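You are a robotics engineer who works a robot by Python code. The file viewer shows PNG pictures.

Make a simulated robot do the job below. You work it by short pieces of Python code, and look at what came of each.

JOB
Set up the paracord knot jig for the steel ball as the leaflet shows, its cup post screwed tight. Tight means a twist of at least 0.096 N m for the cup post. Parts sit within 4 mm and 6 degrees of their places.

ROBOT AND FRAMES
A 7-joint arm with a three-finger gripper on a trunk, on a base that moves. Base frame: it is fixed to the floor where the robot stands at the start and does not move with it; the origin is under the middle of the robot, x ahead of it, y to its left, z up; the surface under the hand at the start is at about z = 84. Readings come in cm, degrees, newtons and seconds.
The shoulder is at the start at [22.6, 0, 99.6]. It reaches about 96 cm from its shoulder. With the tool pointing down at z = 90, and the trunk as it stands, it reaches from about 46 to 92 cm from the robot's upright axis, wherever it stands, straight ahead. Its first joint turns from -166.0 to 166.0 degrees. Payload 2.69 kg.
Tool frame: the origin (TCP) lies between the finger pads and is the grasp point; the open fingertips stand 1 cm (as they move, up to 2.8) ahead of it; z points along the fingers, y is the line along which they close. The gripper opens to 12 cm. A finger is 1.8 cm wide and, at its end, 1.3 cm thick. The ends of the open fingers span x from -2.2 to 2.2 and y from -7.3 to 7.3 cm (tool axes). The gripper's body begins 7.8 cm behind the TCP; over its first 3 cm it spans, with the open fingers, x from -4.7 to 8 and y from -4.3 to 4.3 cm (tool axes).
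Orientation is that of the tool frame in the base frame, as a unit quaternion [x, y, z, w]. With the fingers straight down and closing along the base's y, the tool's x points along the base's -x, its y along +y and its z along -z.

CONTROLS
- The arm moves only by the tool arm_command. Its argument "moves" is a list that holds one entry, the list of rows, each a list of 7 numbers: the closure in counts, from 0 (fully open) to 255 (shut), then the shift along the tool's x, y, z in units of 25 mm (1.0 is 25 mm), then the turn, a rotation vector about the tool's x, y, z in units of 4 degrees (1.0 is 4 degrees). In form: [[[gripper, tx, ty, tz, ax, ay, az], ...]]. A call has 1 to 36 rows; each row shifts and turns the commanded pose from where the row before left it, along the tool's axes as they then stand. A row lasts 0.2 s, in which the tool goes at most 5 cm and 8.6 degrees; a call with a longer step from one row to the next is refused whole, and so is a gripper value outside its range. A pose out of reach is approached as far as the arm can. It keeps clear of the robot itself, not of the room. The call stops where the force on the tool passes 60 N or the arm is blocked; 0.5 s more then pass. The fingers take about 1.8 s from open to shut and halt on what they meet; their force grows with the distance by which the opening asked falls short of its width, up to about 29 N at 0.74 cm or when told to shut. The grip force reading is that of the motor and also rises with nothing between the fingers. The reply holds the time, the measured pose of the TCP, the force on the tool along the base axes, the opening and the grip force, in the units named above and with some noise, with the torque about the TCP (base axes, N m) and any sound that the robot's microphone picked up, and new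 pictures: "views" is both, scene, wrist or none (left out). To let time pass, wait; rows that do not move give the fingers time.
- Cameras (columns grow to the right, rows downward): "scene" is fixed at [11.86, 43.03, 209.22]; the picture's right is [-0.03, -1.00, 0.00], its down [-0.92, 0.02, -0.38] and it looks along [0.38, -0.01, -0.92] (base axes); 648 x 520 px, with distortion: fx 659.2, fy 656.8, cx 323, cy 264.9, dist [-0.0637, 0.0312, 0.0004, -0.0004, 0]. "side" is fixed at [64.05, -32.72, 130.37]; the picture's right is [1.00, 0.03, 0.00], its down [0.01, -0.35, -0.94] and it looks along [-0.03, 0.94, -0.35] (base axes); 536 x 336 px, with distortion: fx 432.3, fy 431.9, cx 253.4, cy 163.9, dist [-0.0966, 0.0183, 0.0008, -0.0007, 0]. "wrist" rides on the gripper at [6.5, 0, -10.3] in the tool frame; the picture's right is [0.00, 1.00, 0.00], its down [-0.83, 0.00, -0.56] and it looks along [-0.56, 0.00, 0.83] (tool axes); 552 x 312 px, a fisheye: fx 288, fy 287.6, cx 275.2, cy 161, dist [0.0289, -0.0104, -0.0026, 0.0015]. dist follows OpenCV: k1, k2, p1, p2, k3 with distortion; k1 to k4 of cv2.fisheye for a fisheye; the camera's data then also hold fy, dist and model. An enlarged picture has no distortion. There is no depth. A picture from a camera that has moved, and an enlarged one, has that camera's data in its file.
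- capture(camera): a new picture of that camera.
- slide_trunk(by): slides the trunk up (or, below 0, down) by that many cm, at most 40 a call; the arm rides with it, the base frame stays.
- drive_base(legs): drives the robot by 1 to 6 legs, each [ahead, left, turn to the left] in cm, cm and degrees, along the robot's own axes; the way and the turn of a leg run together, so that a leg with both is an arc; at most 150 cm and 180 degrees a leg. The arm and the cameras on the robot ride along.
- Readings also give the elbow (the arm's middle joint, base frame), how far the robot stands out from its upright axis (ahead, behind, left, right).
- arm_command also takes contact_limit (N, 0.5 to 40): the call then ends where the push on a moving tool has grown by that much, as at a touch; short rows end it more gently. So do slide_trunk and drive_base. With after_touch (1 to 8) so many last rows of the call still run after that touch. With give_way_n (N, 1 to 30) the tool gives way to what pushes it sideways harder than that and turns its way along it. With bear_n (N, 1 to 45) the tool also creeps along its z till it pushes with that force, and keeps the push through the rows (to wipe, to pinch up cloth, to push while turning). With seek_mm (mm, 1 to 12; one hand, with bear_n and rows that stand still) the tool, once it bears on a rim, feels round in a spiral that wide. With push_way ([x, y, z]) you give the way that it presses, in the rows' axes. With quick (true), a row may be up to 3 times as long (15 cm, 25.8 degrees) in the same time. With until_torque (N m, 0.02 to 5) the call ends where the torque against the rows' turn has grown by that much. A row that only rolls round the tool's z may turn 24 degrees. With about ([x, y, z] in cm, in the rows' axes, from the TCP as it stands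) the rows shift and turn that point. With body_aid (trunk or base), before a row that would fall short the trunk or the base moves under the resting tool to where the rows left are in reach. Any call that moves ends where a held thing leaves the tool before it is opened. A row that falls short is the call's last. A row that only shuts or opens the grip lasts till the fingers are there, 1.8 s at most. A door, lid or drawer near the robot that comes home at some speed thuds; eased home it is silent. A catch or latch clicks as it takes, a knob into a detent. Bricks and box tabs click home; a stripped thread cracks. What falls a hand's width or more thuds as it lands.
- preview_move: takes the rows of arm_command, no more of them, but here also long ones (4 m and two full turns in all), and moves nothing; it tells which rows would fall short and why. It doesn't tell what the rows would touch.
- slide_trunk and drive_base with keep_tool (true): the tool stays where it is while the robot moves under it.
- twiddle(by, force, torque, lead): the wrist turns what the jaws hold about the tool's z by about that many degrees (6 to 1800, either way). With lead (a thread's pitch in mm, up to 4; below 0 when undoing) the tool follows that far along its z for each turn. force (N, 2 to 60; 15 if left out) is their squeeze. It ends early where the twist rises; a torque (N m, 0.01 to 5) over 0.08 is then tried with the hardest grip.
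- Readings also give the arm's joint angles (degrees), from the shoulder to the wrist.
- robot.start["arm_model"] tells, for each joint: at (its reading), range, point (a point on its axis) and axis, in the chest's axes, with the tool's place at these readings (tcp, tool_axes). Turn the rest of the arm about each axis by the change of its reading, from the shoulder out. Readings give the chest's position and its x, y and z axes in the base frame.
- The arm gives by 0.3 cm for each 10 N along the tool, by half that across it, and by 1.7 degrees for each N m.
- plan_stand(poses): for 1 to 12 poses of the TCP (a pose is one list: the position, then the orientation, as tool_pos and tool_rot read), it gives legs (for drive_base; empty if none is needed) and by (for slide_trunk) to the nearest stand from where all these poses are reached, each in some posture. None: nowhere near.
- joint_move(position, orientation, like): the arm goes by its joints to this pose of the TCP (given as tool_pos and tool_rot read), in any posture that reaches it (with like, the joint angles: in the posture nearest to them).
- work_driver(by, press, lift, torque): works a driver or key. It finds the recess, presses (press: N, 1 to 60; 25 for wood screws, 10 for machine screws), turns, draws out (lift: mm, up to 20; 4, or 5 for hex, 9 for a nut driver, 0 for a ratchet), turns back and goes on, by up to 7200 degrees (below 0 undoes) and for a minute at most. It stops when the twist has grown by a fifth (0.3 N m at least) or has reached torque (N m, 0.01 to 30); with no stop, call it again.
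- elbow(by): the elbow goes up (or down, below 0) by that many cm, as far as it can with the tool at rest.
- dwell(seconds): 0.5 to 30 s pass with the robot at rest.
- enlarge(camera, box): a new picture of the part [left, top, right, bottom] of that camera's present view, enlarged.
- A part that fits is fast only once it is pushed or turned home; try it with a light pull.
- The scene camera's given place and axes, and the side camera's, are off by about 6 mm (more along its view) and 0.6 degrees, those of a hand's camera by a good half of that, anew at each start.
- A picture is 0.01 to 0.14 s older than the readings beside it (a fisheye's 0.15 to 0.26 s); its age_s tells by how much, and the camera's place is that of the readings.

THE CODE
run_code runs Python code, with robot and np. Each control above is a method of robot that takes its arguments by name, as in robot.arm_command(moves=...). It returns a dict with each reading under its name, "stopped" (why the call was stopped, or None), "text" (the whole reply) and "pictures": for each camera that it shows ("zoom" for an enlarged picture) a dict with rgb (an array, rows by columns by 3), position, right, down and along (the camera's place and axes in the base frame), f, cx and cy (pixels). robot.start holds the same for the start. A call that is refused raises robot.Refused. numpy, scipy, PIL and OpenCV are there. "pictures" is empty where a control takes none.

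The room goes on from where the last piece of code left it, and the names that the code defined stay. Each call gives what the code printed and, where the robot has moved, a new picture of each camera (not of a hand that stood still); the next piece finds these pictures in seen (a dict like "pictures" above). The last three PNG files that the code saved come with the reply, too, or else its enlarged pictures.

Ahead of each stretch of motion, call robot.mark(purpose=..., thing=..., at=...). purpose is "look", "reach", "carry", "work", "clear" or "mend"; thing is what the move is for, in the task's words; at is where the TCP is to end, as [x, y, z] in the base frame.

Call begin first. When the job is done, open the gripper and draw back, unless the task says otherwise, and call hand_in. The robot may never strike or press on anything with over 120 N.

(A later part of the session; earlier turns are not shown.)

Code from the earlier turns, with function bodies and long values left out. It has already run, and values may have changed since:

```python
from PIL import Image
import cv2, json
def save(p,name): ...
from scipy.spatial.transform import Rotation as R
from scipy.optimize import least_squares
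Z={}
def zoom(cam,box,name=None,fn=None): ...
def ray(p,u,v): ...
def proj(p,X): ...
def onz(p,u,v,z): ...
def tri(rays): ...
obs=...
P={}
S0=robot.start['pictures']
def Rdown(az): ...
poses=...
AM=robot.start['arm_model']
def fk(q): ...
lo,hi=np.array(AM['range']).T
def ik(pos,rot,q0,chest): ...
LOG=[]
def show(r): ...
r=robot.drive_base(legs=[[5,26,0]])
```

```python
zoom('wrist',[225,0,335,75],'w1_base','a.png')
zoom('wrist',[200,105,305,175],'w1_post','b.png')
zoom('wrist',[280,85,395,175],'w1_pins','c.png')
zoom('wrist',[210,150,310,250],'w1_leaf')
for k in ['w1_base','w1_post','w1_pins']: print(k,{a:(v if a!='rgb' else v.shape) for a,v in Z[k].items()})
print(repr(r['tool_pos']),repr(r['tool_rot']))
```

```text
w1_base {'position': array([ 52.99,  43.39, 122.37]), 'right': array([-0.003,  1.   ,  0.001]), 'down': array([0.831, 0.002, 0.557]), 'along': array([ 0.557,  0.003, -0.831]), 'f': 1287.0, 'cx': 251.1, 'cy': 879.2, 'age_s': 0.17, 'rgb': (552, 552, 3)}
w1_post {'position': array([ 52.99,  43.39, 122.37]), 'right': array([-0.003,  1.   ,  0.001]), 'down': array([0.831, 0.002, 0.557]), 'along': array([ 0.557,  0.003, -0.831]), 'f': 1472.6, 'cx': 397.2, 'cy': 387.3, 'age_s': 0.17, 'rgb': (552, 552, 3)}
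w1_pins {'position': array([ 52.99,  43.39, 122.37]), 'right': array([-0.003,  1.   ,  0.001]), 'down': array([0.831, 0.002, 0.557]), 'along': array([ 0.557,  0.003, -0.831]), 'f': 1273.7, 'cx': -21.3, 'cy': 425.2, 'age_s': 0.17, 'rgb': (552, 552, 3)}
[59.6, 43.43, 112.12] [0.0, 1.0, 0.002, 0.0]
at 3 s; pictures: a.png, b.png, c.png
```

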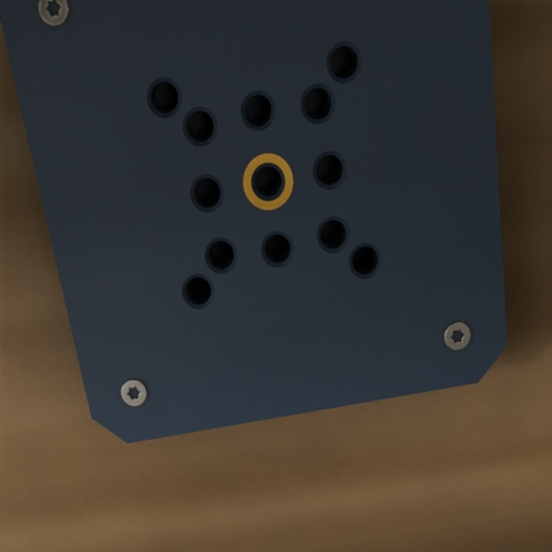

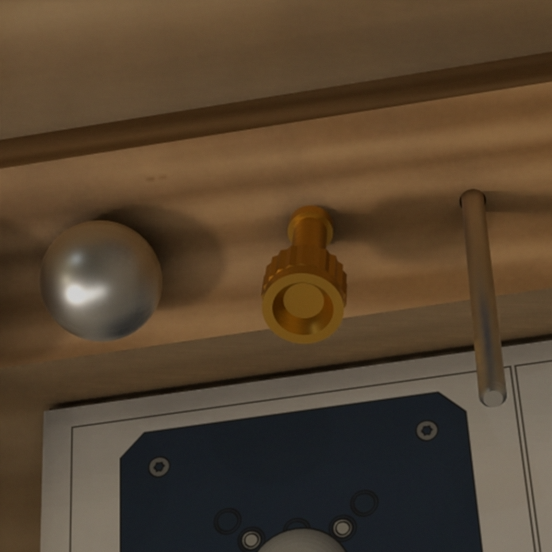

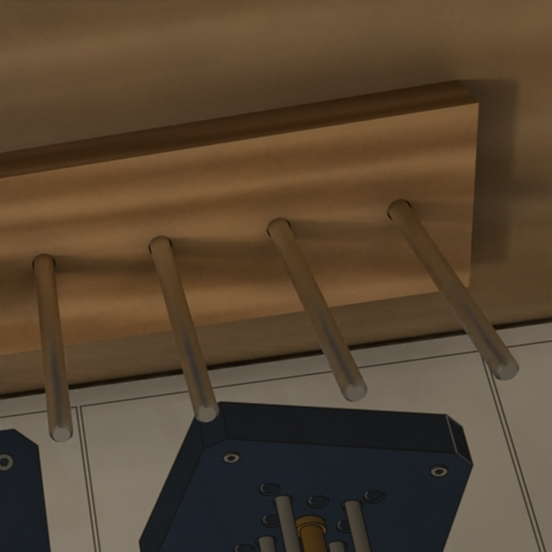

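```python
def add(k,n,u,v):
    obs.setdefault(k,[]); obs[k]=[o for o in obs[k] if o[0]!=n]+[(n,u,v)]
for k,u,v in [('ctr',237.7,331),('scrNR',137.5,223.5),('scrNL',408.3,177.5),('scrFL',329.3,427.5),('scrFR',94.5,464)]: add(k,'w0_base',u,v)
add('ball','w0_ball',376,246)
for k,u,v in [('ctr',268,181.5),('scrFL',457,335.7),('scrFR',133.5,392.7),('scrNR',52.7,9)]: add(k,'w1_base',u,v)
for k,u,v in [('post',303,308),('ball',101,280),('p4t',491.5,398),('p4b',473,201)]: add(k,'w1_post',u,v)
for k,u,v in [('p3t',207,413),('p2t',356,392),('p1t',508,370.5),('p3b',160.5,246),('p2b',279,228),('p1b',399.5,209.5)]: add(k,'w1_pins',u,v)
def camtype(n): return {'s':0,'d':1,'w':2}[n[0]]
CE=np.zeros((3,6))
def corr(p,e):
    M=np.c_[p['right'],p['down'],p['along']]; U,_,Vt=np.linalg.svd(M); M=U@Vt
    M2=M@R.from_rotvec(np.radians(e[3:])).as_matrix()
    q=dict(p); q['position']=p['position']+M@e[:3]; q['right'],q['down'],q['along']=M2.T
    return q
def C(n): return corr(Z[n],CE[camtype(n)])
EXTRA=[]
def bundle(verbose=True):
    global CE
    keys=[k for k in obs if len(obs[k])>=2]
    for k in keys:
        if k not in P: P[k]=tri([ray(C(n),u,v) for n,u,v in obs[k]])[0]
    sig=np.array([[.4,.4,.8,.4,.4,.4],[.4,.4,.8,.4,.4,.4],[.25,.25,.35,.25,.25,.25]])
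    def f(x,lab=None):
        ce=x[:18].reshape(3,6);X=dict(zip(keys,x[18:].reshape(-1,3)));res=[(ce/sig).ravel()];cc={}
        for k in keys:
            for n,u,v in obs[k]:
                if n not in cc: cc[n]=corr(Z[n],ce[camtype(n)])
                s=0.8 if n[0]!='w' else np.hypot(0.8,Z[n]['f']*0.0012)
                e=proj(cc[n],X[k])-[u,v]; res.append(e/s)
                if lab is not None: lab.append((k,n,e))
        for g in [['scrFL','scrFR','scrNL','scrNR'],['p1t','p2t','p3t','p4t'],['p1b','p2b','p3b','p4b']]:
            z=np.array([X[k][2] for k in g]);res.append((z-z.mean())/0.01)
        for ex in EXTRA: res.append(ex(ce,X))
        return np.concatenate(res)
    s=least_squares(f,np.r_[CE.ravel(),np.concatenate([P[k] for k in keys])])
    CE=s.x[:18].reshape(3,6);cov=np.linalg.inv(s.jac.T@s.jac);sd=np.sqrt(np.diag(cov))
    for i,k in enumerate(keys):
        P[k]=s.x[18+3*i:21+3*i]
        if verbose: print(k,P[k],sd[18+3*i:21+3*i].round(2))
    lab=[];f(s.x,lab);print(CE,'\nsd wrist',sd[12:18],'cost',s.cost,len(s.fun))
    print([(k,n,e.round(1).tolist()) for k,n,e in lab if np.abs(e).max()>2])
bundle()
sa=np.radians(33.8)
def toolpose(p=None):
    if p is None: p=robot.capture(camera='wrist')['pictures']['wrist']
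    M=np.c_[p['right'],p['down'],p['along']];U,_,Vt=np.linalg.svd(M);M=U@Vt
    Mt=np.c_[[0,1,0],[-np.cos(sa),0,-np.sin(sa)],[-np.sin(sa),0,np.cos(sa)]]
    T=M@Mt.T
    return p['position']-T@np.array([6.5,0,-10.3]),R.from_matrix(T)
for p in [S0['wrist'],Z['w1_base']]:
    a,b=toolpose(p);print(a,b.as_quat().round(5).tolist())
```

```text
ctr [56.154 43.824 86.889] [0.25 0.24 0.27]
scrFL [59.616 48.729 86.976] [0.25 0.24 0.27]
scrFR [61.073 40.352 86.977] [0.25 0.24 0.26]
scrNL [51.24  47.289 86.978] [0.25 0.24 0.27]
scrNR [52.691 38.898 86.977] [0.25 0.24 0.26]
post [71.324 41.178 91.155] [0.24 0.24 0.27]
ball [72.304 35.63  88.113] [0.25 0.24 0.27]
p1t [68.765 56.191 96.082] [0.24 0.23 0.27]
p2t [69.388 52.641 96.082] [0.24 0.23 0.27]
p3t [70.014 49.082 96.08 ] [0.24 0.23 0.27]
p4t [70.629 45.522 96.082] [0.24 0.23 0.27]
p1b [68.751 56.172 86.713] [0.25 0.24 0.28]
p2b [69.379 52.62  86.713] [0.25 0.24 0.28]
p3b [69.99  49.064 86.713] [0.25 0.24 0.28]
p4b [70.615 45.509 86.712] [0.25 0.24 0.28]
[[-0.125  0.106  0.728  0.417 -0.351  0.249]
 [ 0.314 -0.404 -0.431  0.345 -0.064  0.095]
 [-0.067 -0.139  0.01   0.086  0.124 -0.095]] 
sd wrist [0.22  0.208 0.269 0.172 0.121 0.074] cost 6.752342163637446 130
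[]
[ 54.49   18.017 112.044] [-0.00207, 1.0, 0.00051, -0.00047]
[ 59.494  43.42  112.073] [-0.0014, 1.0, 0.00058, 0.00021]
at 3 s; pictures: none, as the robot has not moved
```

```python
from scipy.spatial.transform import Slerp
from scipy.interpolate import CubicSpline, PchipInterpolator
CMD={'p':toolpose(Z['w1_base'])[0],'R':toolpose(Z['w1_base'])[1],'g':0}
def rows_from(ps,Rs,gs):
    p0,R0=CMD['p'],CMD['R'];rows=[]
    for p,Rr,g in zip(ps,Rs,gs):
        t=R0.inv().apply(np.array(p)-p0)/2.5; a=np.degrees((R0.inv()*Rr).as_rotvec())/4
        rows.append([float(g)]+[float(v) for v in t]+[float(v) for v in a]); p0,R0=np.array(p),Rr
    return rows
def line(p,Rr=None,g=None,n=None,v=2.0,ease=True,start=None):
    st=start or CMD
    p=np.array(p,float);Rr=st['R'] if Rr is None else Rr;g=st['g'] if g is None else g
    ang=np.degrees((st['R'].inv()*Rr).magnitude());d=np.linalg.norm(p-st['p'])
    if n is None: n=int(max(2,np.ceil(d/v*(1.5 if ease else 1)),np.ceil(ang/8.2*(1.5 if ease else 1))))
    s=np.arange(1,n+1)/n
    if ease: s=3*s**2-2*s**3
    sl=Slerp([0,1],R.concatenate([st['R'],Rr]))
    return [st['p']+(p-st['p'])*k for k in s],[sl(k) for k in s],[g]*n
def run(path,**kw):
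    ps,Rs,gs=path
    r=robot.arm_command(moves=[rows_from(ps,Rs,gs)],**kw); LOG.append(r)
    CMD.update(p=np.array(ps[-1],float),R=Rs[-1],g=gs[-1])
    brief(r); return r
def brief(r):
    for l in r['text'].split('\n'):
        if not l.startswith(('elbow','trunk','robot x','stands','chest','tool_rot')): print(l)
    a,b=toolpose();print('TCP(cam)',a,'cmd',CMD['p'],'rot err deg (base)',np.degrees((b*CMD['R'].inv()).as_rotvec()).round(2))
AZ=99.9
path=line([71.3,41.2,101.5],Rdown(AZ),160)
print(robot.preview_move(moves=[rows_from(*path)])['text'])
robot.mark(purpose='reach',thing='cup post',at=[71.3,41.2,101.5])
r=run(path)
```

```text
every row is in reach
t: 6.1
tool_pos: [71.2, 41.11, 101.53]
wrist_force: [0.3, -0.3, -0.1]
moment: [0.0, -0.03, 0.03]
finger_gap: 4.49
grip_force: 0.1
joint angles: [35.2, 115.6, -73.3, 97.0, -61.8, 101.9, -31.1]
joints allow a turn about the tool's z of: [200.0, -140.0]
TCP(cam) [ 71.336  40.979 101.471] cmd [ 71.3  41.2 101.5] rot err deg (base) [0.06 0.12 0.08]
at 6 s; pictures: scene, wrist, side
```

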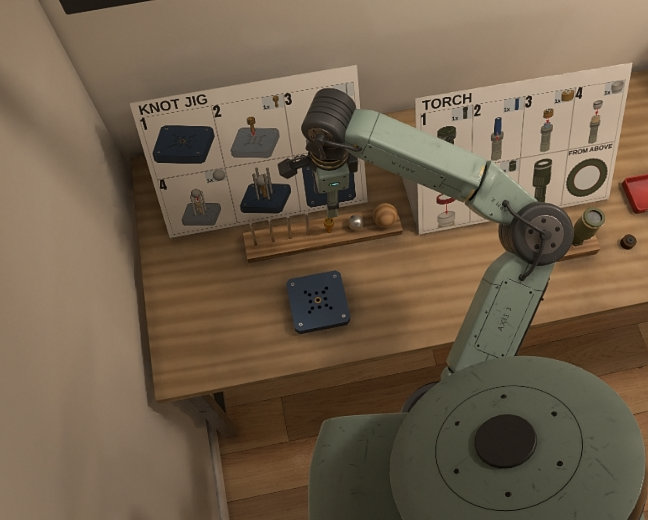

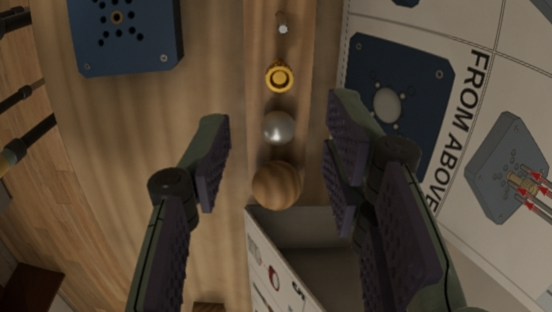

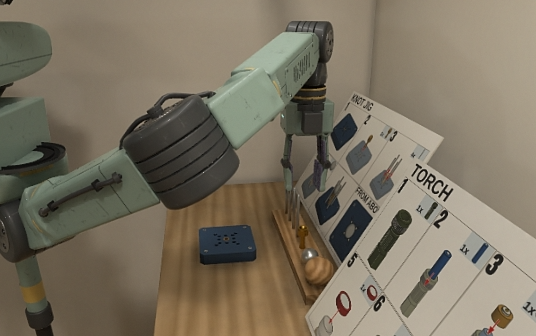

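```python
zoom('wrist',[225,5,335,150],'w2_post','a.png')
zoom('wrist',[65,0,190,85],'w2_base','b.png')
zoom('wrist',[170,70,400,250],'w2_fing','c.png')
zoom('side',[268,150,348,205],'d2_fing')
zoom('scene',[300,185,370,240],'s2_fing')
for k in ['w2_post','w2_base','w2_fing']: print(k,{a:(v if a!='rgb' else v.shape) for a,v in Z[k].items()})
for k in ['post','ball','p4t']: print(k,proj(C('w2_post'),P[k]))
for k in ['ctr','scrFR','scrNR']: print(k,proj(C('w2_base'),P[k]))
```

```text
w2_post {'position': array([ 70.23,  47.37, 111.78]), 'right': array([ 0.985,  0.173, -0.002]), 'down': array([ 0.145, -0.819,  0.555]), 'along': array([ 0.095, -0.547, -0.832]), 'f': 972.1, 'cx': 257.1, 'cy': 589.2, 'age_s': 0.162, 'rgb': (552, 552, 3)}
w2_base {'position': array([ 70.23,  47.37, 111.78]), 'right': array([ 0.985,  0.173, -0.002]), 'down': array([ 0.145, -0.819,  0.555]), 'along': array([ 0.095, -0.547, -0.832]), 'f': 788.4, 'cx': 797.0, 'cy': 691.1, 'age_s': 0.162, 'rgb': (552, 552, 3)}
w2_fing {'position': array([ 70.23,  47.37, 111.78]), 'right': array([ 0.985,  0.173, -0.002]), 'down': array([ 0.145, -0.819,  0.555]), 'along': array([ 0.095, -0.547, -0.832]), 'f': 634.9, 'cx': 249.7, 'cy': 278.3, 'age_s': 0.162, 'rgb': (552, 552, 3)}
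post [260.62  304.342]
ball [259.554 476.664]
p4t [267.427 107.997]
ctr [264.066 216.636]
scrFR [457.404 383.73 ]
scrNR [172.581 382.192]
at 6 s; pictures: a.png, b.png, c.png
```

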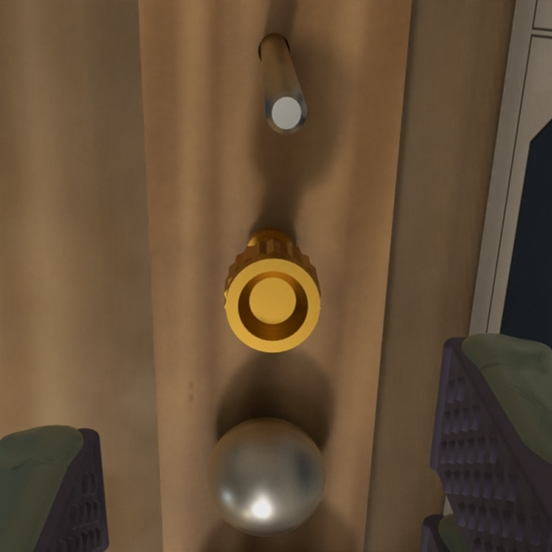

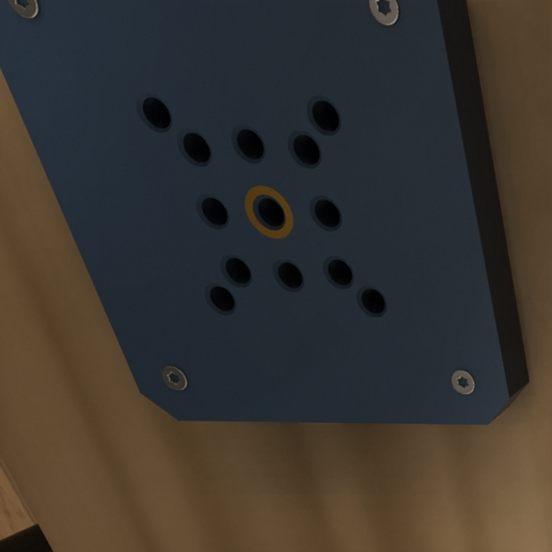

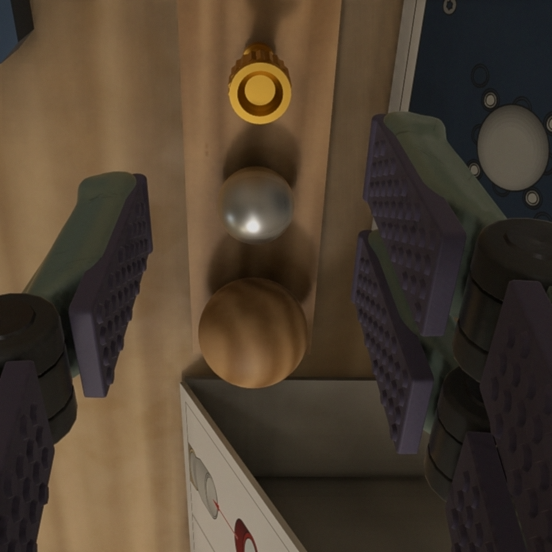

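```python
save(Z['d2_fing'],'a.png');save(Z['s2_fing'],'b.png')
print(LOG[-1]['text'])
for r in [robot.start]+LOG:
    p,M,_=fk(r['joint angles']);print(p+np.array(r['chest position']),p,r['tool_pos'],r['chest position'],r['robot x, y, heading'])
```

```text
t: 6.1
tool_pos: [71.2, 41.11, 101.53]
tool_rot: [0.645, 0.764, 0.0, -0.001]
wrist_force: [0.3, -0.3, -0.1]
moment: [0.0, -0.03, 0.03]
finger_gap: 4.49
grip_force: 0.1
joint angles: [35.2, 115.6, -73.3, 97.0, -61.8, 101.9, -31.1]
elbow: [55.96, 9.86, 115.89]
joints allow a turn about the tool's z of: [200.0, -140.0]
trunk travel left (down, up): [-57.3, 4.1]
robot x, y, heading: [5.18, 25.31, -0.1]
stands out: [71.1, 30.6, 30.6, 30.6]
chest position: [17.6, 25.5, 99.53]
chest axes: [[1.0, -0.0015, 0.0], [0.0015, 1.0, 0.0], [0.0, 0.0, 1.0]]
[ 54.578  18.086 112.119] [41.878 17.986 12.529] [54.39, 17.95, 112.09] [12.7, 0.1, 99.59] [-0.01, -0.1, -0.0]
[ 59.515  43.475 112.059] [41.915 17.985 12.529] [59.6, 43.43, 112.12] [17.6, 25.49, 99.53] [5.17, 25.28, -0.1]
[ 71.298  41.134 101.448] [53.698 15.634  1.918] [71.2, 41.11, 101.53] [17.6, 25.5, 99.53] [5.18, 25.31, -0.1]
at 6 s; pictures: a.png, b.png
```

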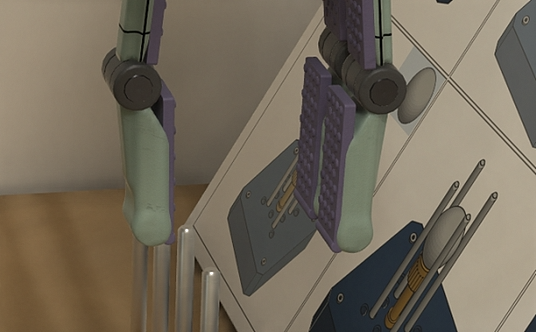

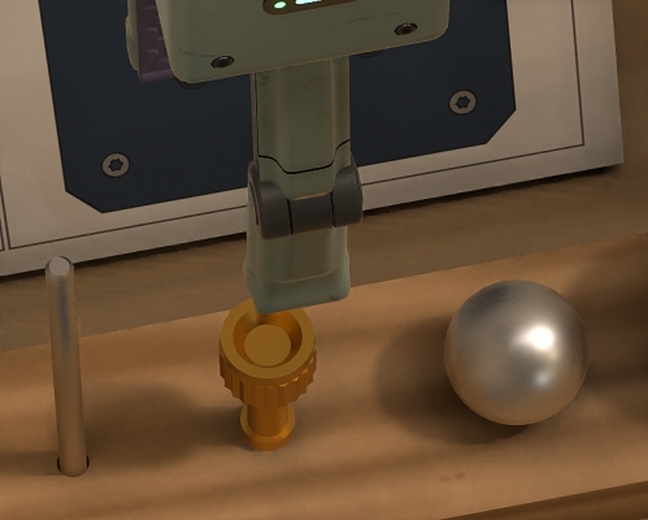

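```python
for k,u,v in [('post',273,305),('ball',267.5,476),('p4t',286.3,112.5),('p4b',274,49)]: add(k,'w2_post',u,v)
for k,u,v in [('ctr',269.5,212),('scrFR',462.7,382),('scrNR',174.3,378),('scrFL',384.3,8)]: add(k,'w2_base',u,v)
def crop(n,box,s,fn,marks=()):
    im=Z[n]['rgb'] if isinstance(n,str) else n
    l,t,r_,b=box; c=cv2.resize(im[t:b,l:r_],None,fx=s,fy=s,interpolation=cv2.INTER_CUBIC)
    c=(255*(c/255.)**0.65).astype(np.uint8)
    for u,v in marks: cv2.drawMarker(c,(int(round((u-l+.5)*s-.5)),int(round((v-t+.5)*s-.5))),(0,255,0),cv2.MARKER_CROSS,9,1)
    Image.fromarray(c).save(fn)
Mt=np.c_[[0,1,0],[-np.cos(sa),0,-np.sin(sa)],[-np.sin(sa),0,np.cos(sa)]]
def toolcam(n,e=None):
    q=dict(Z[n] if isinstance(n,str) else n);q['position']=np.array([6.5,0,-10.3]);q['right'],q['down'],q['along']=Mt.T
    return corr(q,CE[2] if e is None else e)
pad=[(.9,-1,0,146,175),(-.9,-1,0,153,248),(.9,-1,1,92,313),(-.9,-1,1,105,396),(2.2,1,0,373,114),(.4,1,0,363,196),(2.2,1,1,443,236),(.4,1,1,422,335),(-.4,1,0,359,231),(-2.2,1,0,352,298),(-.4,1,1,413,378),(-2.2,1,1,397,453)]
def f(x):
    c=toolcam('w2_fing',x[:6])
    return np.concatenate([(proj(c,[a,s*2.245,x[6+k]])-[u,v])/1.5 for a,s,k,u,v in pad]+[x[:6]/[.25,.25,.35,.25,.25,.25]])
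s=least_squares(f,np.r_[np.zeros(6),2.7,-1.8]);print(s.x,np.sqrt(np.diag(np.linalg.inv(s.jac.T@s.jac))));print(s.fun.round(1))
c=toolcam('w2_fing',s.x[:6])
crop('w2_fing',(50,90,490,470),2.5,'a.png',[proj(c,[a,sg*2.245,s.x[6+k]]) for a,sg,k,u,v in pad])
for r_,p in [(robot.start,S0['wrist']),(LOG[0],Z['w1_base']),(LOG[1],Z['w2_post'])]:
    print(R.from_quat(r_['tool_rot']).inv().apply(p['along']).round(4).tolist(), (fk(r_['joint angles'])[1].T@p['along']).round(4).tolist())
```

```text
[-0.239  0.214  0.281 -0.038  0.544 -0.105  1.447 -3.119] [0.033 0.172 0.257 0.202 0.166 0.134 0.314 0.309]
[-2.3 -2.1 -2.1  1.1  4.4 -2.2  5.5  5.   2.4 -3.6  2.1 -0.4 -3.  -5.1
 -3.5  2.1  2.  -0.8  1.1  0.9 -2.9  1.1 -2.8  4.6 -1.   0.9  0.8 -0.2
  2.2 -0.4]
[-0.5555, -0.0001, 0.8315] [-0.5553, 0.0028, 0.8317]
[-0.5566, -0.0008, 0.8307] [-0.555, 0.0025, 0.8317]
[-0.5564, 0.0027, 0.8308] [-0.555, 0.0036, 0.8318]
at 6 s; pictures: a.png
```

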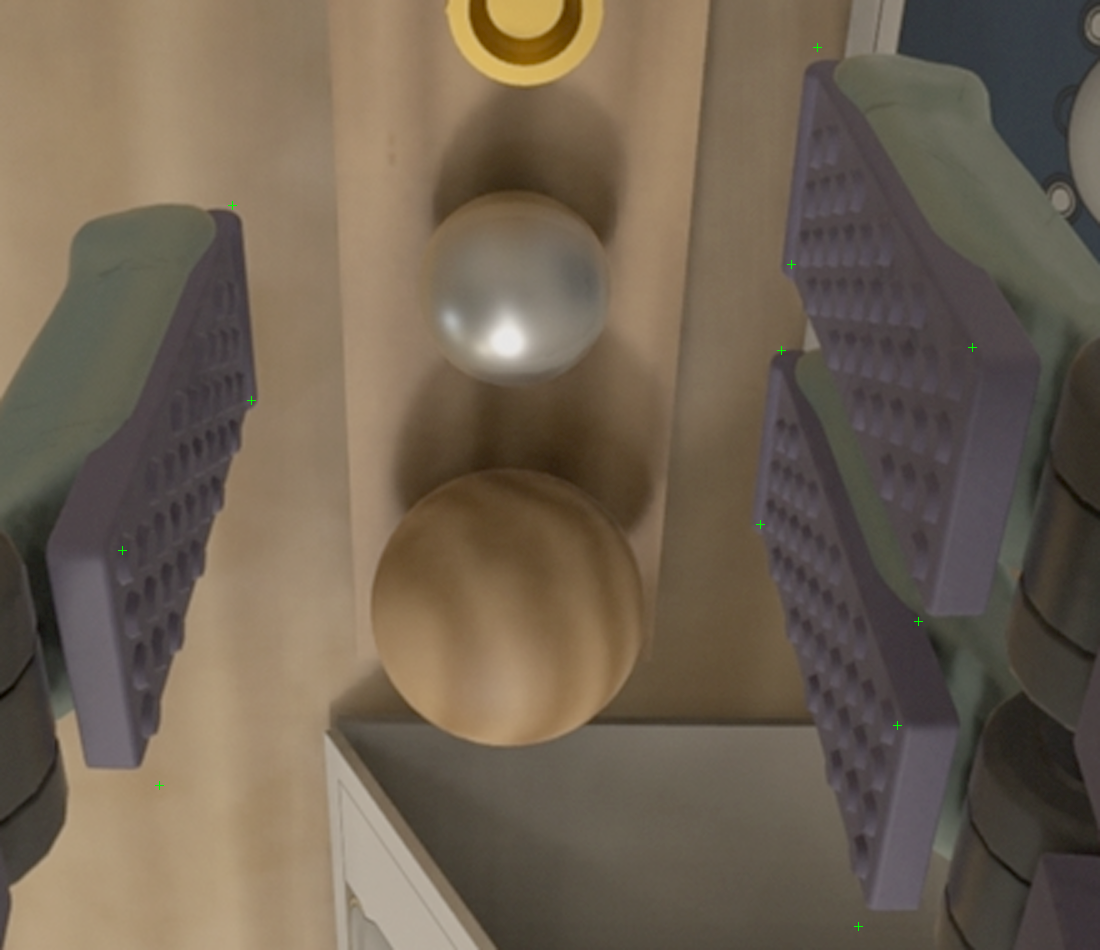

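```python
sa=np.arctan2(0.5558,0.8313)
Mt=np.c_[[0,1,0],[-np.cos(sa),0,-np.sin(sa)],[-np.sin(sa),0,np.cos(sa)]]
def chest():
    return np.mean([r['chest position'] for r in LOG if abs(r['trunk travel left (down, up)'][1]-LOG[-1]['trunk travel left (down, up)'][1])<.05],0)
RCH=R.from_euler('z',0.0)
def fkb(r):
    p,M,_=fk(r['joint angles']);return chest()+RCH.apply(p),RCH*R.from_matrix(M)
ST={}
def station(name,r,pic=None,usefk=True):
    a,b=toolpose(pic);pf=fkb(r)[0] if usefk else fk(r['joint angles'])[0]+r['chest position']
    ST[name]=dict(p=(a+np.array(r['tool_pos'])+pf)/3,R=R.concatenate([b,R.from_quat(r['tool_rot'])]).mean(),r=r,cam=a,gap=r['finger_gap'],cmd=CMD['p'].copy())
station('0',robot.start,S0['wrist'],False);station('1',LOG[0],Z['w1_base']);station('2',LOG[1],Z['w2_post'])
def stn(n): return n.split('_')[0][1:]
def wcam(n,e,p,Rr):
    c=toolcam(n,e);c['position']=p+Rr.apply(c['position'])
    for k in ['right','down','along']: c[k]=Rr.apply(c[k])
    return c
SE={}
def spose(s,e=None):
    e=SE.get(s,np.zeros(6)) if e is None else e
    return ST[s]['p']+e[:3],R.from_rotvec(np.radians(e[3:]))*ST[s]['R']
def C(n):
    return wcam(n,CE[2],*spose(stn(n))) if n[0]=='w' else corr(Z[n],CE[camtype(n)])
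FP=np.array([2.3,-2.3,0.08,0.05])  # tip z, top z, plate recess, corner rounding
padfix=[('d2_fing',-.9,-1,0,173,243),('d2_fing',-2.2,1,0,333,252),('d2_fing',-.9,-1,1,175,98),('d2_fing',2.2,1,1,306,58)]
def bundle(verbose=True):
    global CE,FP
    keys=[k for k in obs if len(obs[k])>=2]
    sts=sorted({stn(n) for k in keys for n,u,v in obs[k] if n[0]=='w'})
    for k in keys:
        if k not in P: P[k]=tri([ray(C(n),u,v) for n,u,v in obs[k]])[0]
    sig=np.array([[.4,.4,.8,.4,.4,.4],[.4,.4,.8,.4,.4,.4],[.25,.25,.35,.25,.25,.25]]);o=22+6*len(sts)
    def f(x,lab=None):
        ce=x[:18].reshape(3,6);fp=x[18:22];se=dict(zip(sts,x[22:o].reshape(-1,6)));X=dict(zip(keys,x[o:].reshape(-1,3)))
        res=[(ce/sig).ravel(),(x[22:o].reshape(-1,6)/[.05,.05,.03,.08,.08,.08]).ravel(),(fp[2:]-[.08,.05])/.05];cc={}
        def cam(n):
            if n not in cc: cc[n]=wcam(n,ce[2],*spose(stn(n),se[stn(n)])) if n[0]=='w' else corr(Z[n],ce[camtype(n)])
            return cc[n]
        for k in keys:
            for n,u,v in obs[k]:
                e=proj(cam(n),X[k])-[u,v]; res.append(e/(2.0 if k=='ball' or k[-1]=='b' else 0.8))
                if lab is not None: lab.append((k,n,e))
        for g in [['scrFL','scrFR','scrNL','scrNR'],['p1t','p2t','p3t','p4t'],['p1b','p2b','p3b','p4b']]:
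            z=np.array([X[k][2] for k in g]);res.append((z-z.mean())/0.01)
        def pp(a,s,k):
            mid=0 if s<0 else 1.3*np.sign(a)
            return np.array([a-np.sign(a-mid)*fp[3],s*(2.245+fp[2]),fp[k]])
        c=toolcam('w2_fing',ce[2])
        for a,s,k,u,v in pad:
            e=proj(c,pp(a,s,k))-[u,v];res.append(e/2.5)
            if lab is not None: lab.append(((a,s,k),'pad',e))
        p2,R2=spose('2',se['2'])
        for n,a,s,k,u,v in padfix:
            e=proj(cam(n),p2+R2.apply(pp(a,s,k)))-[u,v];res.append(e/2.0)
            if lab is not None: lab.append(((a,s,k),n,e))
        for ex in EXTRA: res.append(ex(ce,X))
        return np.concatenate(res)
    s=least_squares(f,np.r_[CE.ravel(),FP,np.concatenate([SE.get(k,np.zeros(6)) for k in sts]),np.concatenate([P[k] for k in keys])])
    CE=s.x[:18].reshape(3,6);FP=s.x[18:22];sd=np.sqrt(np.diag(np.linalg.inv(s.jac.T@s.jac)))
    for i,k in enumerate(sts): SE[k]=s.x[22+6*i:28+6*i]; print('st',k,SE[k],spose(k)[0],'cmd',ST[k]['cmd'])
    for i,k in enumerate(keys):
        P[k]=s.x[o+3*i:o+3+3*i]
        if verbose: print(k,P[k],sd[o+3*i:o+3+3*i].round(2))
    lab=[];f(s.x,lab);print(CE,'\nsd wrist',sd[12:18],'FP',FP,sd[18:22],'cost',s.cost,len(s.fun))
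    print([(k,n,e.round(1).tolist()) for k,n,e in lab if np.abs(e).max()>2])
bundle()
```

```text
st 0 [-0.009  0.004 -0.009 -0.044  0.012 -0.017] [ 54.479  18.021 112.077] cmd [ 71.3  41.2 101.5]
st 1 [ 0.003 -0.029  0.02   0.002  0.017 -0.176] [ 59.542  43.415 112.106] cmd [ 71.3  41.2 101.5]
st 2 [ 0.001  0.026 -0.012 -0.033 -0.043  0.194] [ 71.279  41.096 101.472] cmd [ 71.3  41.2 101.5]
ctr [56.351 43.859 86.957] [0.06 0.06 0.26]
scrFL [59.834 48.731 87.047] [0.06 0.06 0.26]
scrFR [61.248 40.367 87.048] [0.05 0.05 0.26]
scrNL [51.454 47.332 87.051] [0.06 0.07 0.26]
scrNR [52.878 38.949 87.048] [0.06 0.05 0.26]
post [71.501 41.149 91.204] [0.05 0.05 0.26]
ball [72.456 35.621 88.137] [0.06 0.05 0.27]
p1t [68.988 56.129 96.159] [0.06 0.07 0.26]
p2t [69.593 52.576 96.158] [0.05 0.06 0.26]
p3t [70.199 49.019 96.156] [0.05 0.05 0.26]
p4t [70.808 45.44  96.16 ] [0.05 0.05 0.26]
p1b [68.981 56.146 86.798] [0.08 0.08 0.28]
p2b [69.591 52.593 86.798] [0.07 0.08 0.28]
p3b [70.185 49.038 86.798] [0.07 0.07 0.28]
p4b [70.789 45.49  86.798] [0.06 0.06 0.28]
[[ 0.077  0.018  0.961  0.463 -0.443  0.508]
 [ 0.241 -0.357 -0.368  0.409  0.123  0.168]
 [-0.195  0.028  0.16   0.142  0.321 -0.076]] 
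sd wrist [0.022 0.138 0.207 0.102 0.083 0.106] FP [ 1.983 -2.777  0.134  0.04 ] [0.252 0.248 0.016 0.015] cost 44.73331533385471 198
[((0.9, -1, 0), 'pad', [-4.9, 0.4]), ((-0.9, -1, 0), 'pad', [-4.9, -1.3]), ((0.9, -1, 1), 'pad', [3.6, -0.3]), ((-0.9, -1, 1), 'pad', [4.6, 2.9]), ((2.2, 1, 0), 'pad', [4.3, 0.9]), ((0.4, 1, 0), 'pad', [4.9, -1.8]), ((2.2, 1, 1), 'pad', [-5.0, -0.7]), ((0.4, 1, 1), 'pad', [-3.4, 0.6]), ((-0.4, 1, 0), 'pad', [4.6, -0.5]), ((-2.2, 1, 0), 'pad', [4.0, -3.3]), ((-0.4, 1, 1), 'pad', [-2.9, 1.5]), ((-2.2, 1, 0), 'd2_fing', [2.3, 0.0]), ((2.2, 1, 1), 'd2_fing', [-2.6, -1.2])]
at 6 s; pictures: none, as the robot has not moved
```

```python
def onx(c,u,v,x):
    o,d=ray(c,u,v);return o+d*(x-o[0])/d[0]
c=toolcam('w_fing')
for x,u,v in [(2.2,88,98),(.4,65,164),(-.4,55,191),(-2.2,37,243),(2.2,245,222),(.4,199,302),(-.4,166,338),(-2.2,134,392)]: print(onx(c,u,v,x))
c=toolcam('w2_fing')
for a,s,k,u,v in pad: print(k,onx(c,u,v,a))
crop('d_post',(170,30,290,200),5,'a.png',[proj(C('d_post'),P['post']+[1.15,0,-k*0.5]) for k in range(10)]+[proj(C('d_post'),P['post'])])
def depth(n,X): c=C(n);return (X-c['position'])@c['along']
print('mm/px d_post',10*depth('d_post',P['post'])/Z['d_post']['f'],'w2 post',10*depth('w2_post',P['post'])/Z['w2_post']['f'],'ball',10*depth('w2_post',P['ball'])/Z['w2_post']['f'],10*depth('s2_fing',P['ball'])/Z['s2_fing']['f'])
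zoom('scene',[262,90,290,112],'s_icon','b.png')
```

```text
[2.2   6.023 0.023]
[0.4   6.053 0.1  ]
[-0.4    6.013  0.073]
[-2.2    6.026  0.12 ]
[ 2.2    6.094 -4.675]
[ 0.4    6.306 -4.557]
[-0.4    6.007 -4.661]
[-2.2    6.18  -4.534]
0 [ 0.9   -2.264  1.914]
0 [-0.9   -2.274  1.992]
1 [ 0.9   -2.414 -2.838]
1 [-0.9   -2.478 -2.67 ]
0 [2.2   2.28  1.921]
0 [0.4   2.279 1.977]
1 [ 2.2    2.417 -2.865]
1 [ 0.4    2.451 -2.712]
0 [-0.4    2.261  1.89 ]
0 [-2.2    2.279  1.906]
1 [-0.4    2.417 -2.786]
1 [-2.2    2.419 -2.72 ]
mm/px d_post 0.31883799996230355 w2 post 0.21153758752971005 ball 0.26975018679531404 0.22039045033545987
at 6 s; pictures: a.png, b.png
```

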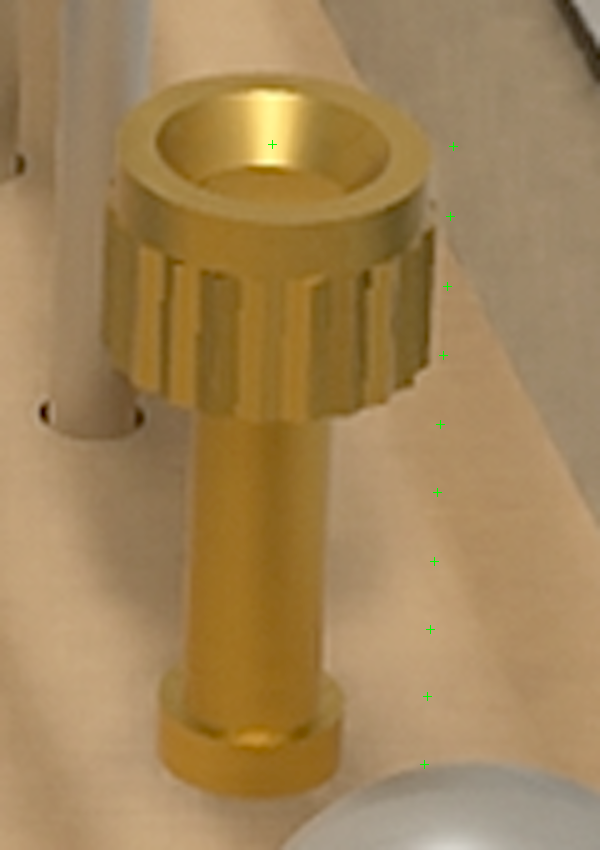

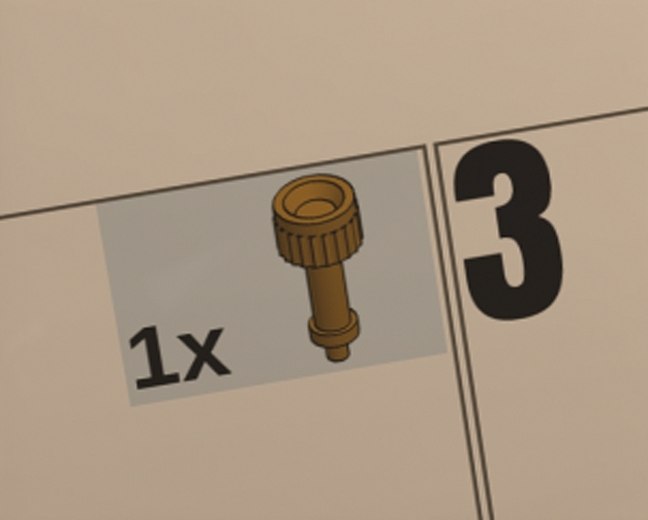

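```python
def cnt(gap): return float(np.clip(255*(1-gap/12.03),0,255))
def grip(gap,n=1,**kw): return run(([CMD['p']]*n,[CMD['R']]*n,[cnt(gap)]*n),**kw)
def cat(*paths): return tuple(sum((list(p[i]) for p in paths),[]) for i in range(3))
def end(path): return dict(p=np.array(path[0][-1]),R=path[1][-1],g=path[2][-1])
CMD['p']=spose('2')[0].copy()
tgt=np.r_[P['post'][:2],91.45]
robot.mark(purpose='reach',thing='cup post',at=tgt.tolist())
r=run(line(tgt,g=cnt(3.4),n=9))
zoom('wrist',[190,50,380,240],'w3_post','a.png');station('3',r,Z['w3_post'])
zoom('side',[270,205,345,262],'d3_post','b.png')
print(proj(C('w3_post'),P['post']))
```

```text
t: 8.3
tool_pos: [71.46, 41.24, 91.48]
wrist_force: [-0.5, 0.1, -1.2]
moment: [-0.01, -0.02, 0.0]
finger_gap: 3.35
grip_force: 0.0
joint angles: [36.2, 108.7, -80.9, 105.7, -69.3, 93.4, -28.1]
joints allow a turn about the tool's z of: [200.0, -140.0]
TCP(cam) [71.403 41.177 91.292] cmd [71.501 41.149 91.45 ] rot err deg (base) [-0.06  0.23  0.07]
[257.732 304.073]
at 8 s; pictures: scene, wrist, side, a.png, b.png
```

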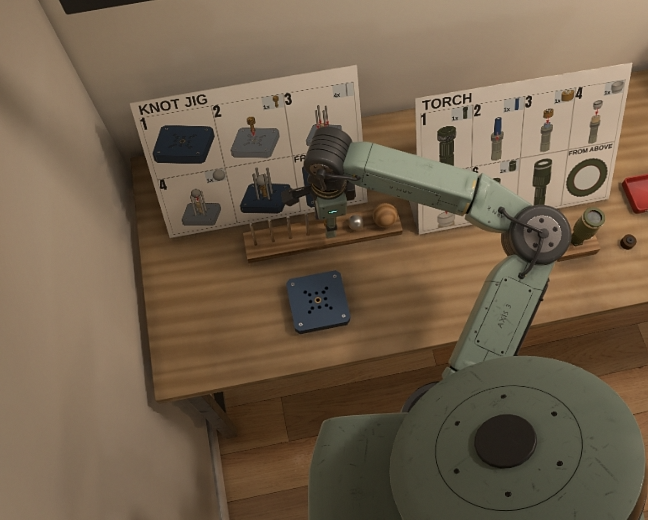

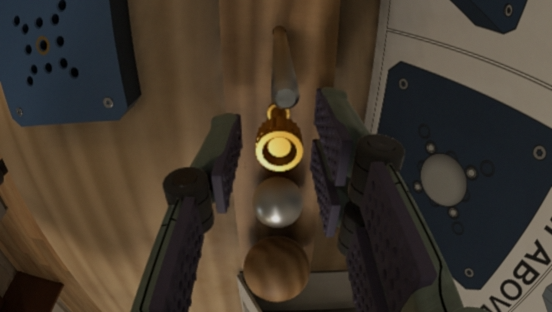

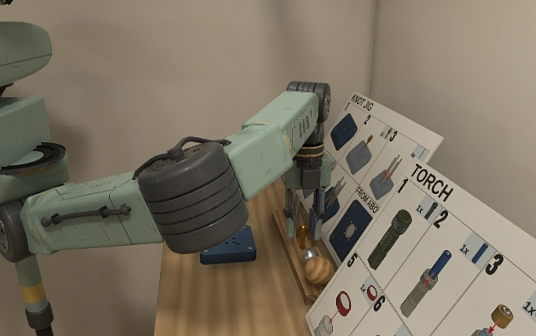

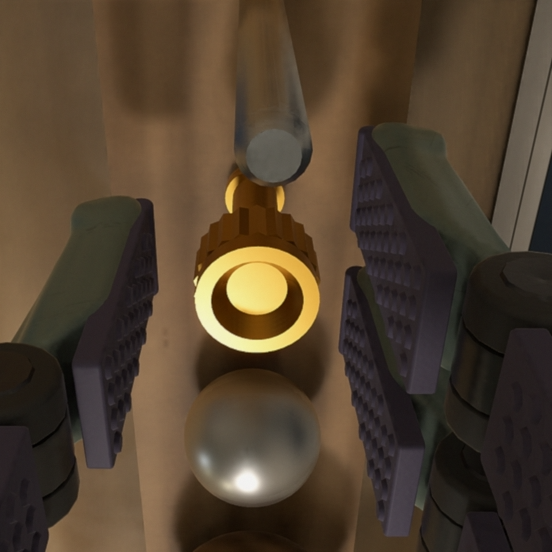

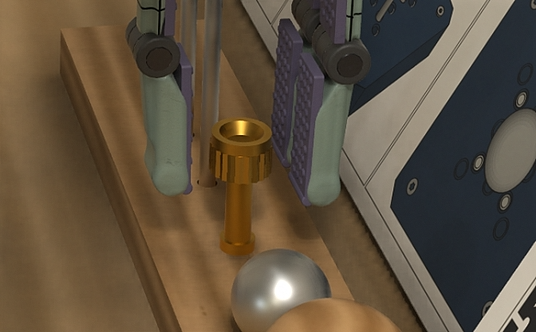

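```python
for k,u,v in [('post',257.3,298.5),('ball',253,436.5),('p4t',274,155.5)]: add(k,'w3_post',u,v)
zoom('wrist',[0,0,140,130],'w3_base','a.png')
for k in ['ctr','scrFR','scrNR']: print(k,proj(C('w3_base'),P[k]))
bundle()
```

```text
ctr [257.207 267.955]
scrFR [474.757 425.435]
scrNR [200.678 423.453]
st 0 [-0.016 -0.004 -0.01  -0.052  0.016 -0.006] [ 54.473  18.014 112.076] cmd [ 71.3  41.2 101.5]
st 1 [-0.005 -0.015  0.017  0.024  0.027 -0.164] [ 59.533  43.429 112.103] cmd [ 71.3  41.2 101.5]
st 2 [-0.012  0.036 -0.025 -0.006 -0.071  0.217] [ 71.267  41.107 101.46 ] cmd [ 71.3  41.2 101.5]
st 3 [ 0.028 -0.015  0.016 -0.043  0.041 -0.045] [71.446 41.208 91.394] cmd [71.501 41.149 91.45 ]
ctr [56.321 43.88  86.924] [0.05 0.05 0.26]
scrFL [59.806 48.761 87.014] [0.05 0.05 0.26]
scrFR [61.226 40.385 87.014] [0.04 0.04 0.26]
scrNL [51.417 47.356 87.018] [0.06 0.06 0.26]
scrNR [52.846 38.962 87.014] [0.05 0.05 0.26]
post [71.505 41.178 91.151] [0.04 0.04 0.26]
ball [72.459 35.635 88.102] [0.04 0.05 0.26]
p1t [68.966 56.162 96.153] [0.05 0.05 0.26]
p2t [69.573 52.607 96.153] [0.05 0.05 0.26]
p3t [70.18  49.046 96.151] [0.04 0.04 0.26]
p4t [70.786 45.46  96.156] [0.04 0.04 0.26]
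p1b [68.963 56.188 86.767] [0.07 0.07 0.27]
p2b [69.574 52.631 86.767] [0.07 0.06 0.27]
p3b [70.171 49.072 86.767] [0.06 0.06 0.27]
p4b [70.777 45.52  86.767] [0.05 0.05 0.27]
[[ 0.151  0.028  0.821  0.453 -0.484  0.498]
 [ 0.248 -0.288 -0.476  0.452  0.101  0.154]
 [-0.196  0.031  0.137  0.159  0.323 -0.088]] 
sd wrist [0.022 0.138 0.206 0.093 0.079 0.104] FP [ 1.988 -2.781  0.138  0.038] [0.25  0.247 0.016 0.015] cost 48.93006978020052 210
[((0.9, -1, 0), 'pad', [-4.9, 0.4]), ((-0.9, -1, 0), 'pad', [-4.9, -1.3]), ((0.9, -1, 1), 'pad', [3.6, -0.4]), ((-0.9, -1, 1), 'pad', [4.6, 2.9]), ((2.2, 1, 0), 'pad', [4.2, 1.1]), ((0.4, 1, 0), 'pad', [4.8, -1.6]), ((2.2, 1, 1), 'pad', [-5.1, -0.5]), ((0.4, 1, 1), 'pad', [-3.5, 0.8]), ((-0.4, 1, 0), 'pad', [4.6, -0.5]), ((-2.2, 1, 0), 'pad', [3.9, -3.3]), ((-0.4, 1, 1), 'pad', [-3.0, 1.4]), ((-2.2, 1, 0), 'd2_fing', [2.2, 0.0]), ((2.2, 1, 1), 'd2_fing', [-2.7, -1.2])]
at 8 s; pictures: a.png
```

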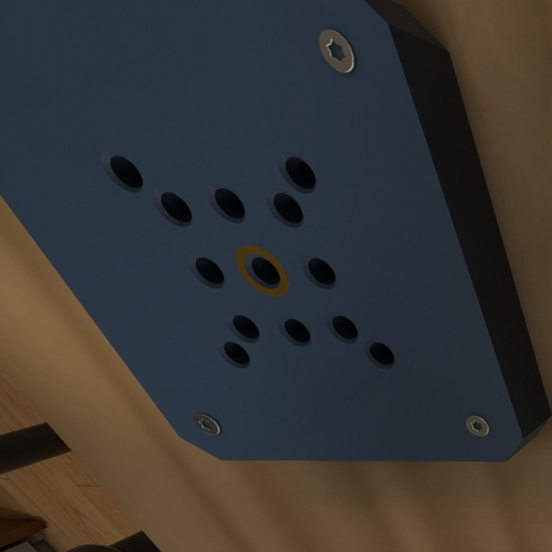

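```python
for k,u,v in [('ctr',262.5,271),('scrFR',477.5,425.7),('scrNR',206.5,425),('scrFL',336.5,50.5)]: add(k,'w3_base',u,v)
bundle()
robot.mark(purpose='reach',thing='cup post',at=CMD['p'].tolist())
r=grip(1.45)
zoom('wrist',[225,75,335,190],'w4_post','a.png');station('4',r,Z['w4_post'])
zoom('side',[270,205,345,262],'d4_post','b.png')
```

```text
st 0 [-0.021 -0.025 -0.011 -0.071  0.016  0.013] [ 54.467  17.993 112.075] cmd [ 71.3  41.2 101.5]
st 1 [-0.002 -0.006  0.012  0.022  0.023 -0.132] [ 59.537  43.437 112.098] cmd [ 71.3  41.2 101.5]
st 2 [ 0.     0.022 -0.039 -0.05  -0.094  0.263] [ 71.279  41.092 101.445] cmd [ 71.3  41.2 101.5]
st 3 [ 0.018  0.012  0.037  0.012  0.051 -0.147] [71.436 41.235 91.414] cmd [71.501 41.149 91.45 ]
ctr [56.29  43.871 86.831] [0.04 0.05 0.25]
scrFL [59.781 48.769 86.92 ] [0.05 0.05 0.25]
scrFR [61.207 40.372 86.92 ] [0.04 0.04 0.25]
scrNL [51.378 47.357 86.924] [0.05 0.06 0.25]
scrNR [52.808 38.944 86.923] [0.05 0.05 0.25]
post [71.507 41.169 91.055] [0.04 0.04 0.25]
ball [72.457 35.613 88.006] [0.04 0.04 0.25]
p1t [68.968 56.189 96.059] [0.05 0.05 0.25]
p2t [69.577 52.626 96.059] [0.05 0.05 0.25]
p3t [70.187 49.057 96.057] [0.04 0.04 0.25]
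p4t [70.794 45.466 96.061] [0.04 0.04 0.25]
p1b [68.959 56.21  86.656] [0.07 0.07 0.26]
p2b [69.572 52.646 86.656] [0.07 0.06 0.26]
p3b [70.17  49.079 86.656] [0.06 0.06 0.26]
p4b [70.78  45.521 86.656] [0.05 0.05 0.26]
[[ 0.121  0.011  0.634  0.422 -0.467  0.481]
 [ 0.259 -0.256 -0.616  0.43   0.089  0.196]
 [-0.188  0.009  0.136  0.2    0.281 -0.074]] 
sd wrist [0.021 0.137 0.206 0.086 0.075 0.103] FP [ 2.054 -2.735  0.147  0.036] [0.248 0.245 0.015 0.015] cost 52.855145865351574 218
[((0.9, -1, 0), 'pad', [-4.8, 0.6]), ((-0.9, -1, 0), 'pad', [-4.8, -1.2]), ((0.9, -1, 1), 'pad', [3.7, -0.4]), ((-0.9, -1, 1), 'pad', [4.7, 2.8]), ((2.2, 1, 0), 'pad', [4.2, 1.5]), ((0.4, 1, 0), 'pad', [4.8, -1.4]), ((2.2, 1, 1), 'pad', [-5.4, -0.3]), ((0.4, 1, 1), 'pad', [-3.6, 0.9]), ((-0.4, 1, 0), 'pad', [4.6, -0.6]), ((-2.2, 1, 0), 'pad', [4.1, -3.4]), ((-0.4, 1, 1), 'pad', [-3.0, 1.2]), ((-2.2, 1, 0), 'd2_fing', [2.5, -0.0]), ((2.2, 1, 1), 'd2_fing', [-2.7, -1.4])]
t: 9.4
tool_pos: [71.53, 41.3, 91.43]
wrist_force: [0.0, -0.5, 0.0]
mean force: [0.03, 0.19, 0.28]
moment: [-0.01, -0.03, 0.03]
finger_gap: 2.01
grip_force: 17.4
joint angles: [36.1, 108.7, -80.9, 105.5, -69.4, 93.4, -28.3]
joints allow a turn about the tool's z of: [200.0, -140.0]
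TCP(cam) [71.559 41.182 91.171] cmd [71.501 41.149 91.45 ] rot err deg (base) [0.14 0.2  0.06]
at 9 s; pictures: scene, wrist, side, a.png, b.png
```

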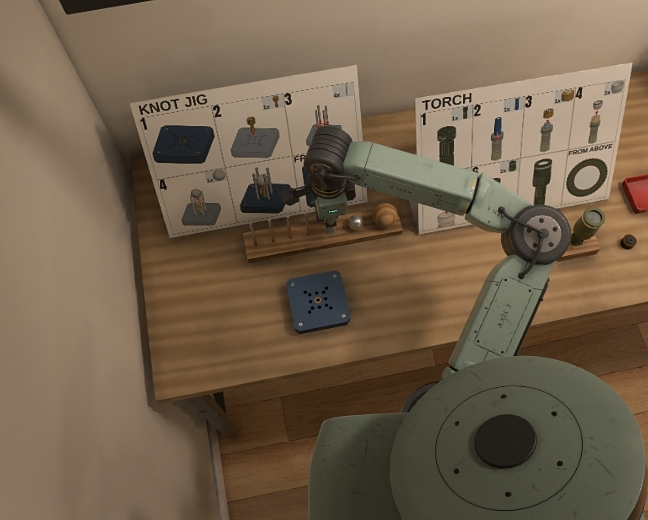

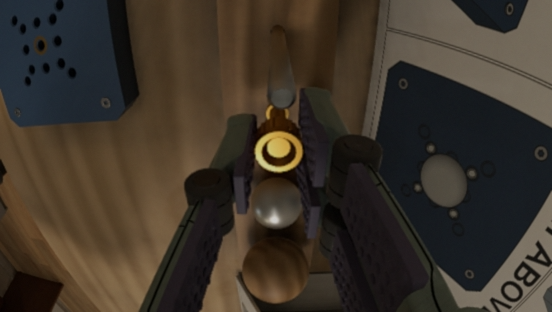

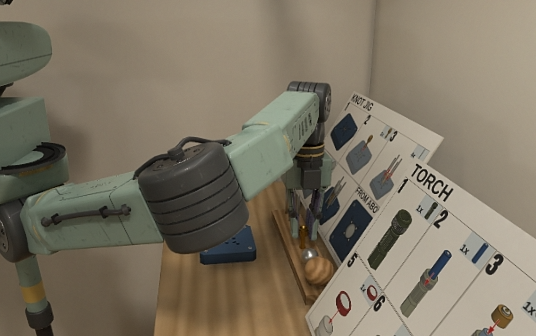

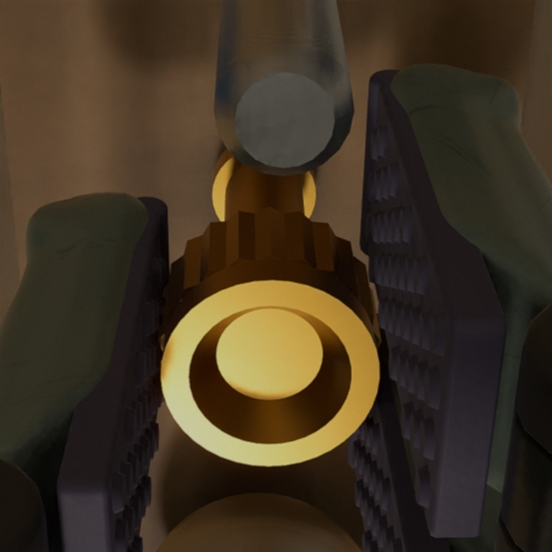

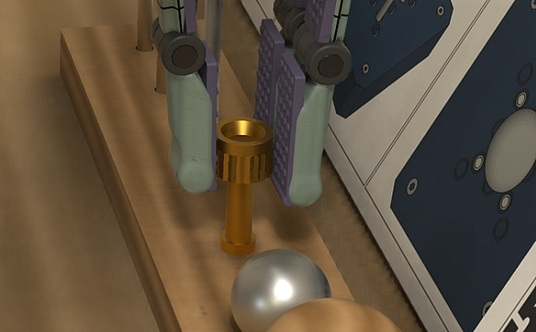

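```python
def ss(x): x=np.clip(x,0,1); return 3*x**2-2*x**3
def arc(p,ztop,Rr=None,g=None,nup=6,nxy=10,ndn=5,ov1=2,ov2=3,gstart=0):
    p=np.array(p,float);p0=CMD['p'];Rr=CMD['R'] if Rr is None else Rr;g=CMD['g'] if g is None else g
    t1=nup-ov1;t2=t1+nxy-ov2;N=max(t2+ndn,t1+nxy);sl=Slerp([0,1],R.concatenate([CMD['R'],Rr]));ps=[];Rs=[];gs=[]
    for i in range(1,N+1):
        s=float(ss((i-t1)/nxy));z=p0[2]+(ztop-p0[2])*ss(i/nup)+(p[2]-ztop)*ss((i-t2)/ndn)
        ps.append(np.r_[p0[:2]+(p[:2]-p0[:2])*s,z]);Rs.append(sl(s));gs.append(g if i>gstart else CMD['g'])
    return ps,Rs,gs
tgt=np.r_[P['ctr'][:2]-[0.03,0.05],93.5]
path=arc(tgt,95.0,nup=6,nxy=11,ndn=5,ov1=2,ov2=3)
print(np.array(path[0]));print(robot.preview_move(moves=[rows_from(*path)])['text'])
robot.mark(purpose='carry',thing='cup post',at=tgt.tolist())
r=run(path)
zoom('wrist',[225,65,335,180],'w5_post','a.png');station('5',r,Z['w5_post'])
zoom('scene',[283,262,353,322],'s5_post','b.png')
zoom('side',[188,200,268,272],'d5_post','c.png')
```

```text
[[71.501 41.149 91.713]
 [71.501 41.149 92.37 ]
 [71.501 41.149 93.225]
 [71.501 41.149 94.08 ]
 [71.146 41.211 94.737]
 [70.173 41.382 95.   ]
 [68.719 41.637 95.   ]
 [66.921 41.952 95.   ]
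 [64.917 42.303 95.   ]
 [62.844 42.667 95.   ]
 [60.84  43.018 95.   ]
 [59.042 43.333 95.   ]
 [57.588 43.588 94.844]
 [56.615 43.759 94.472]
 [56.26  43.821 94.028]
 [56.26  43.821 93.656]
 [56.26  43.821 93.5  ]]
every row is in reach
t: 13.1
tool_pos: [56.23, 44.04, 93.45]
wrist_force: [-0.3, 1.5, -1.2]
moment: [-0.01, -0.01, 0.01]
finger_gap: 1.95
grip_force: 15.4
joint angles: [37.3, 110.8, -69.3, 127.2, -60.9, 92.8, -5.3]
joints allow a turn about the tool's z of: [180.0, -170.0]
TCP(cam) [56.153 43.964 93.367] cmd [56.26  43.821 93.5  ] rot err deg (base) [-0.02  0.27  0.04]
at 13 s; pictures: scene, wrist, side, a.png, b.png, c.png
```

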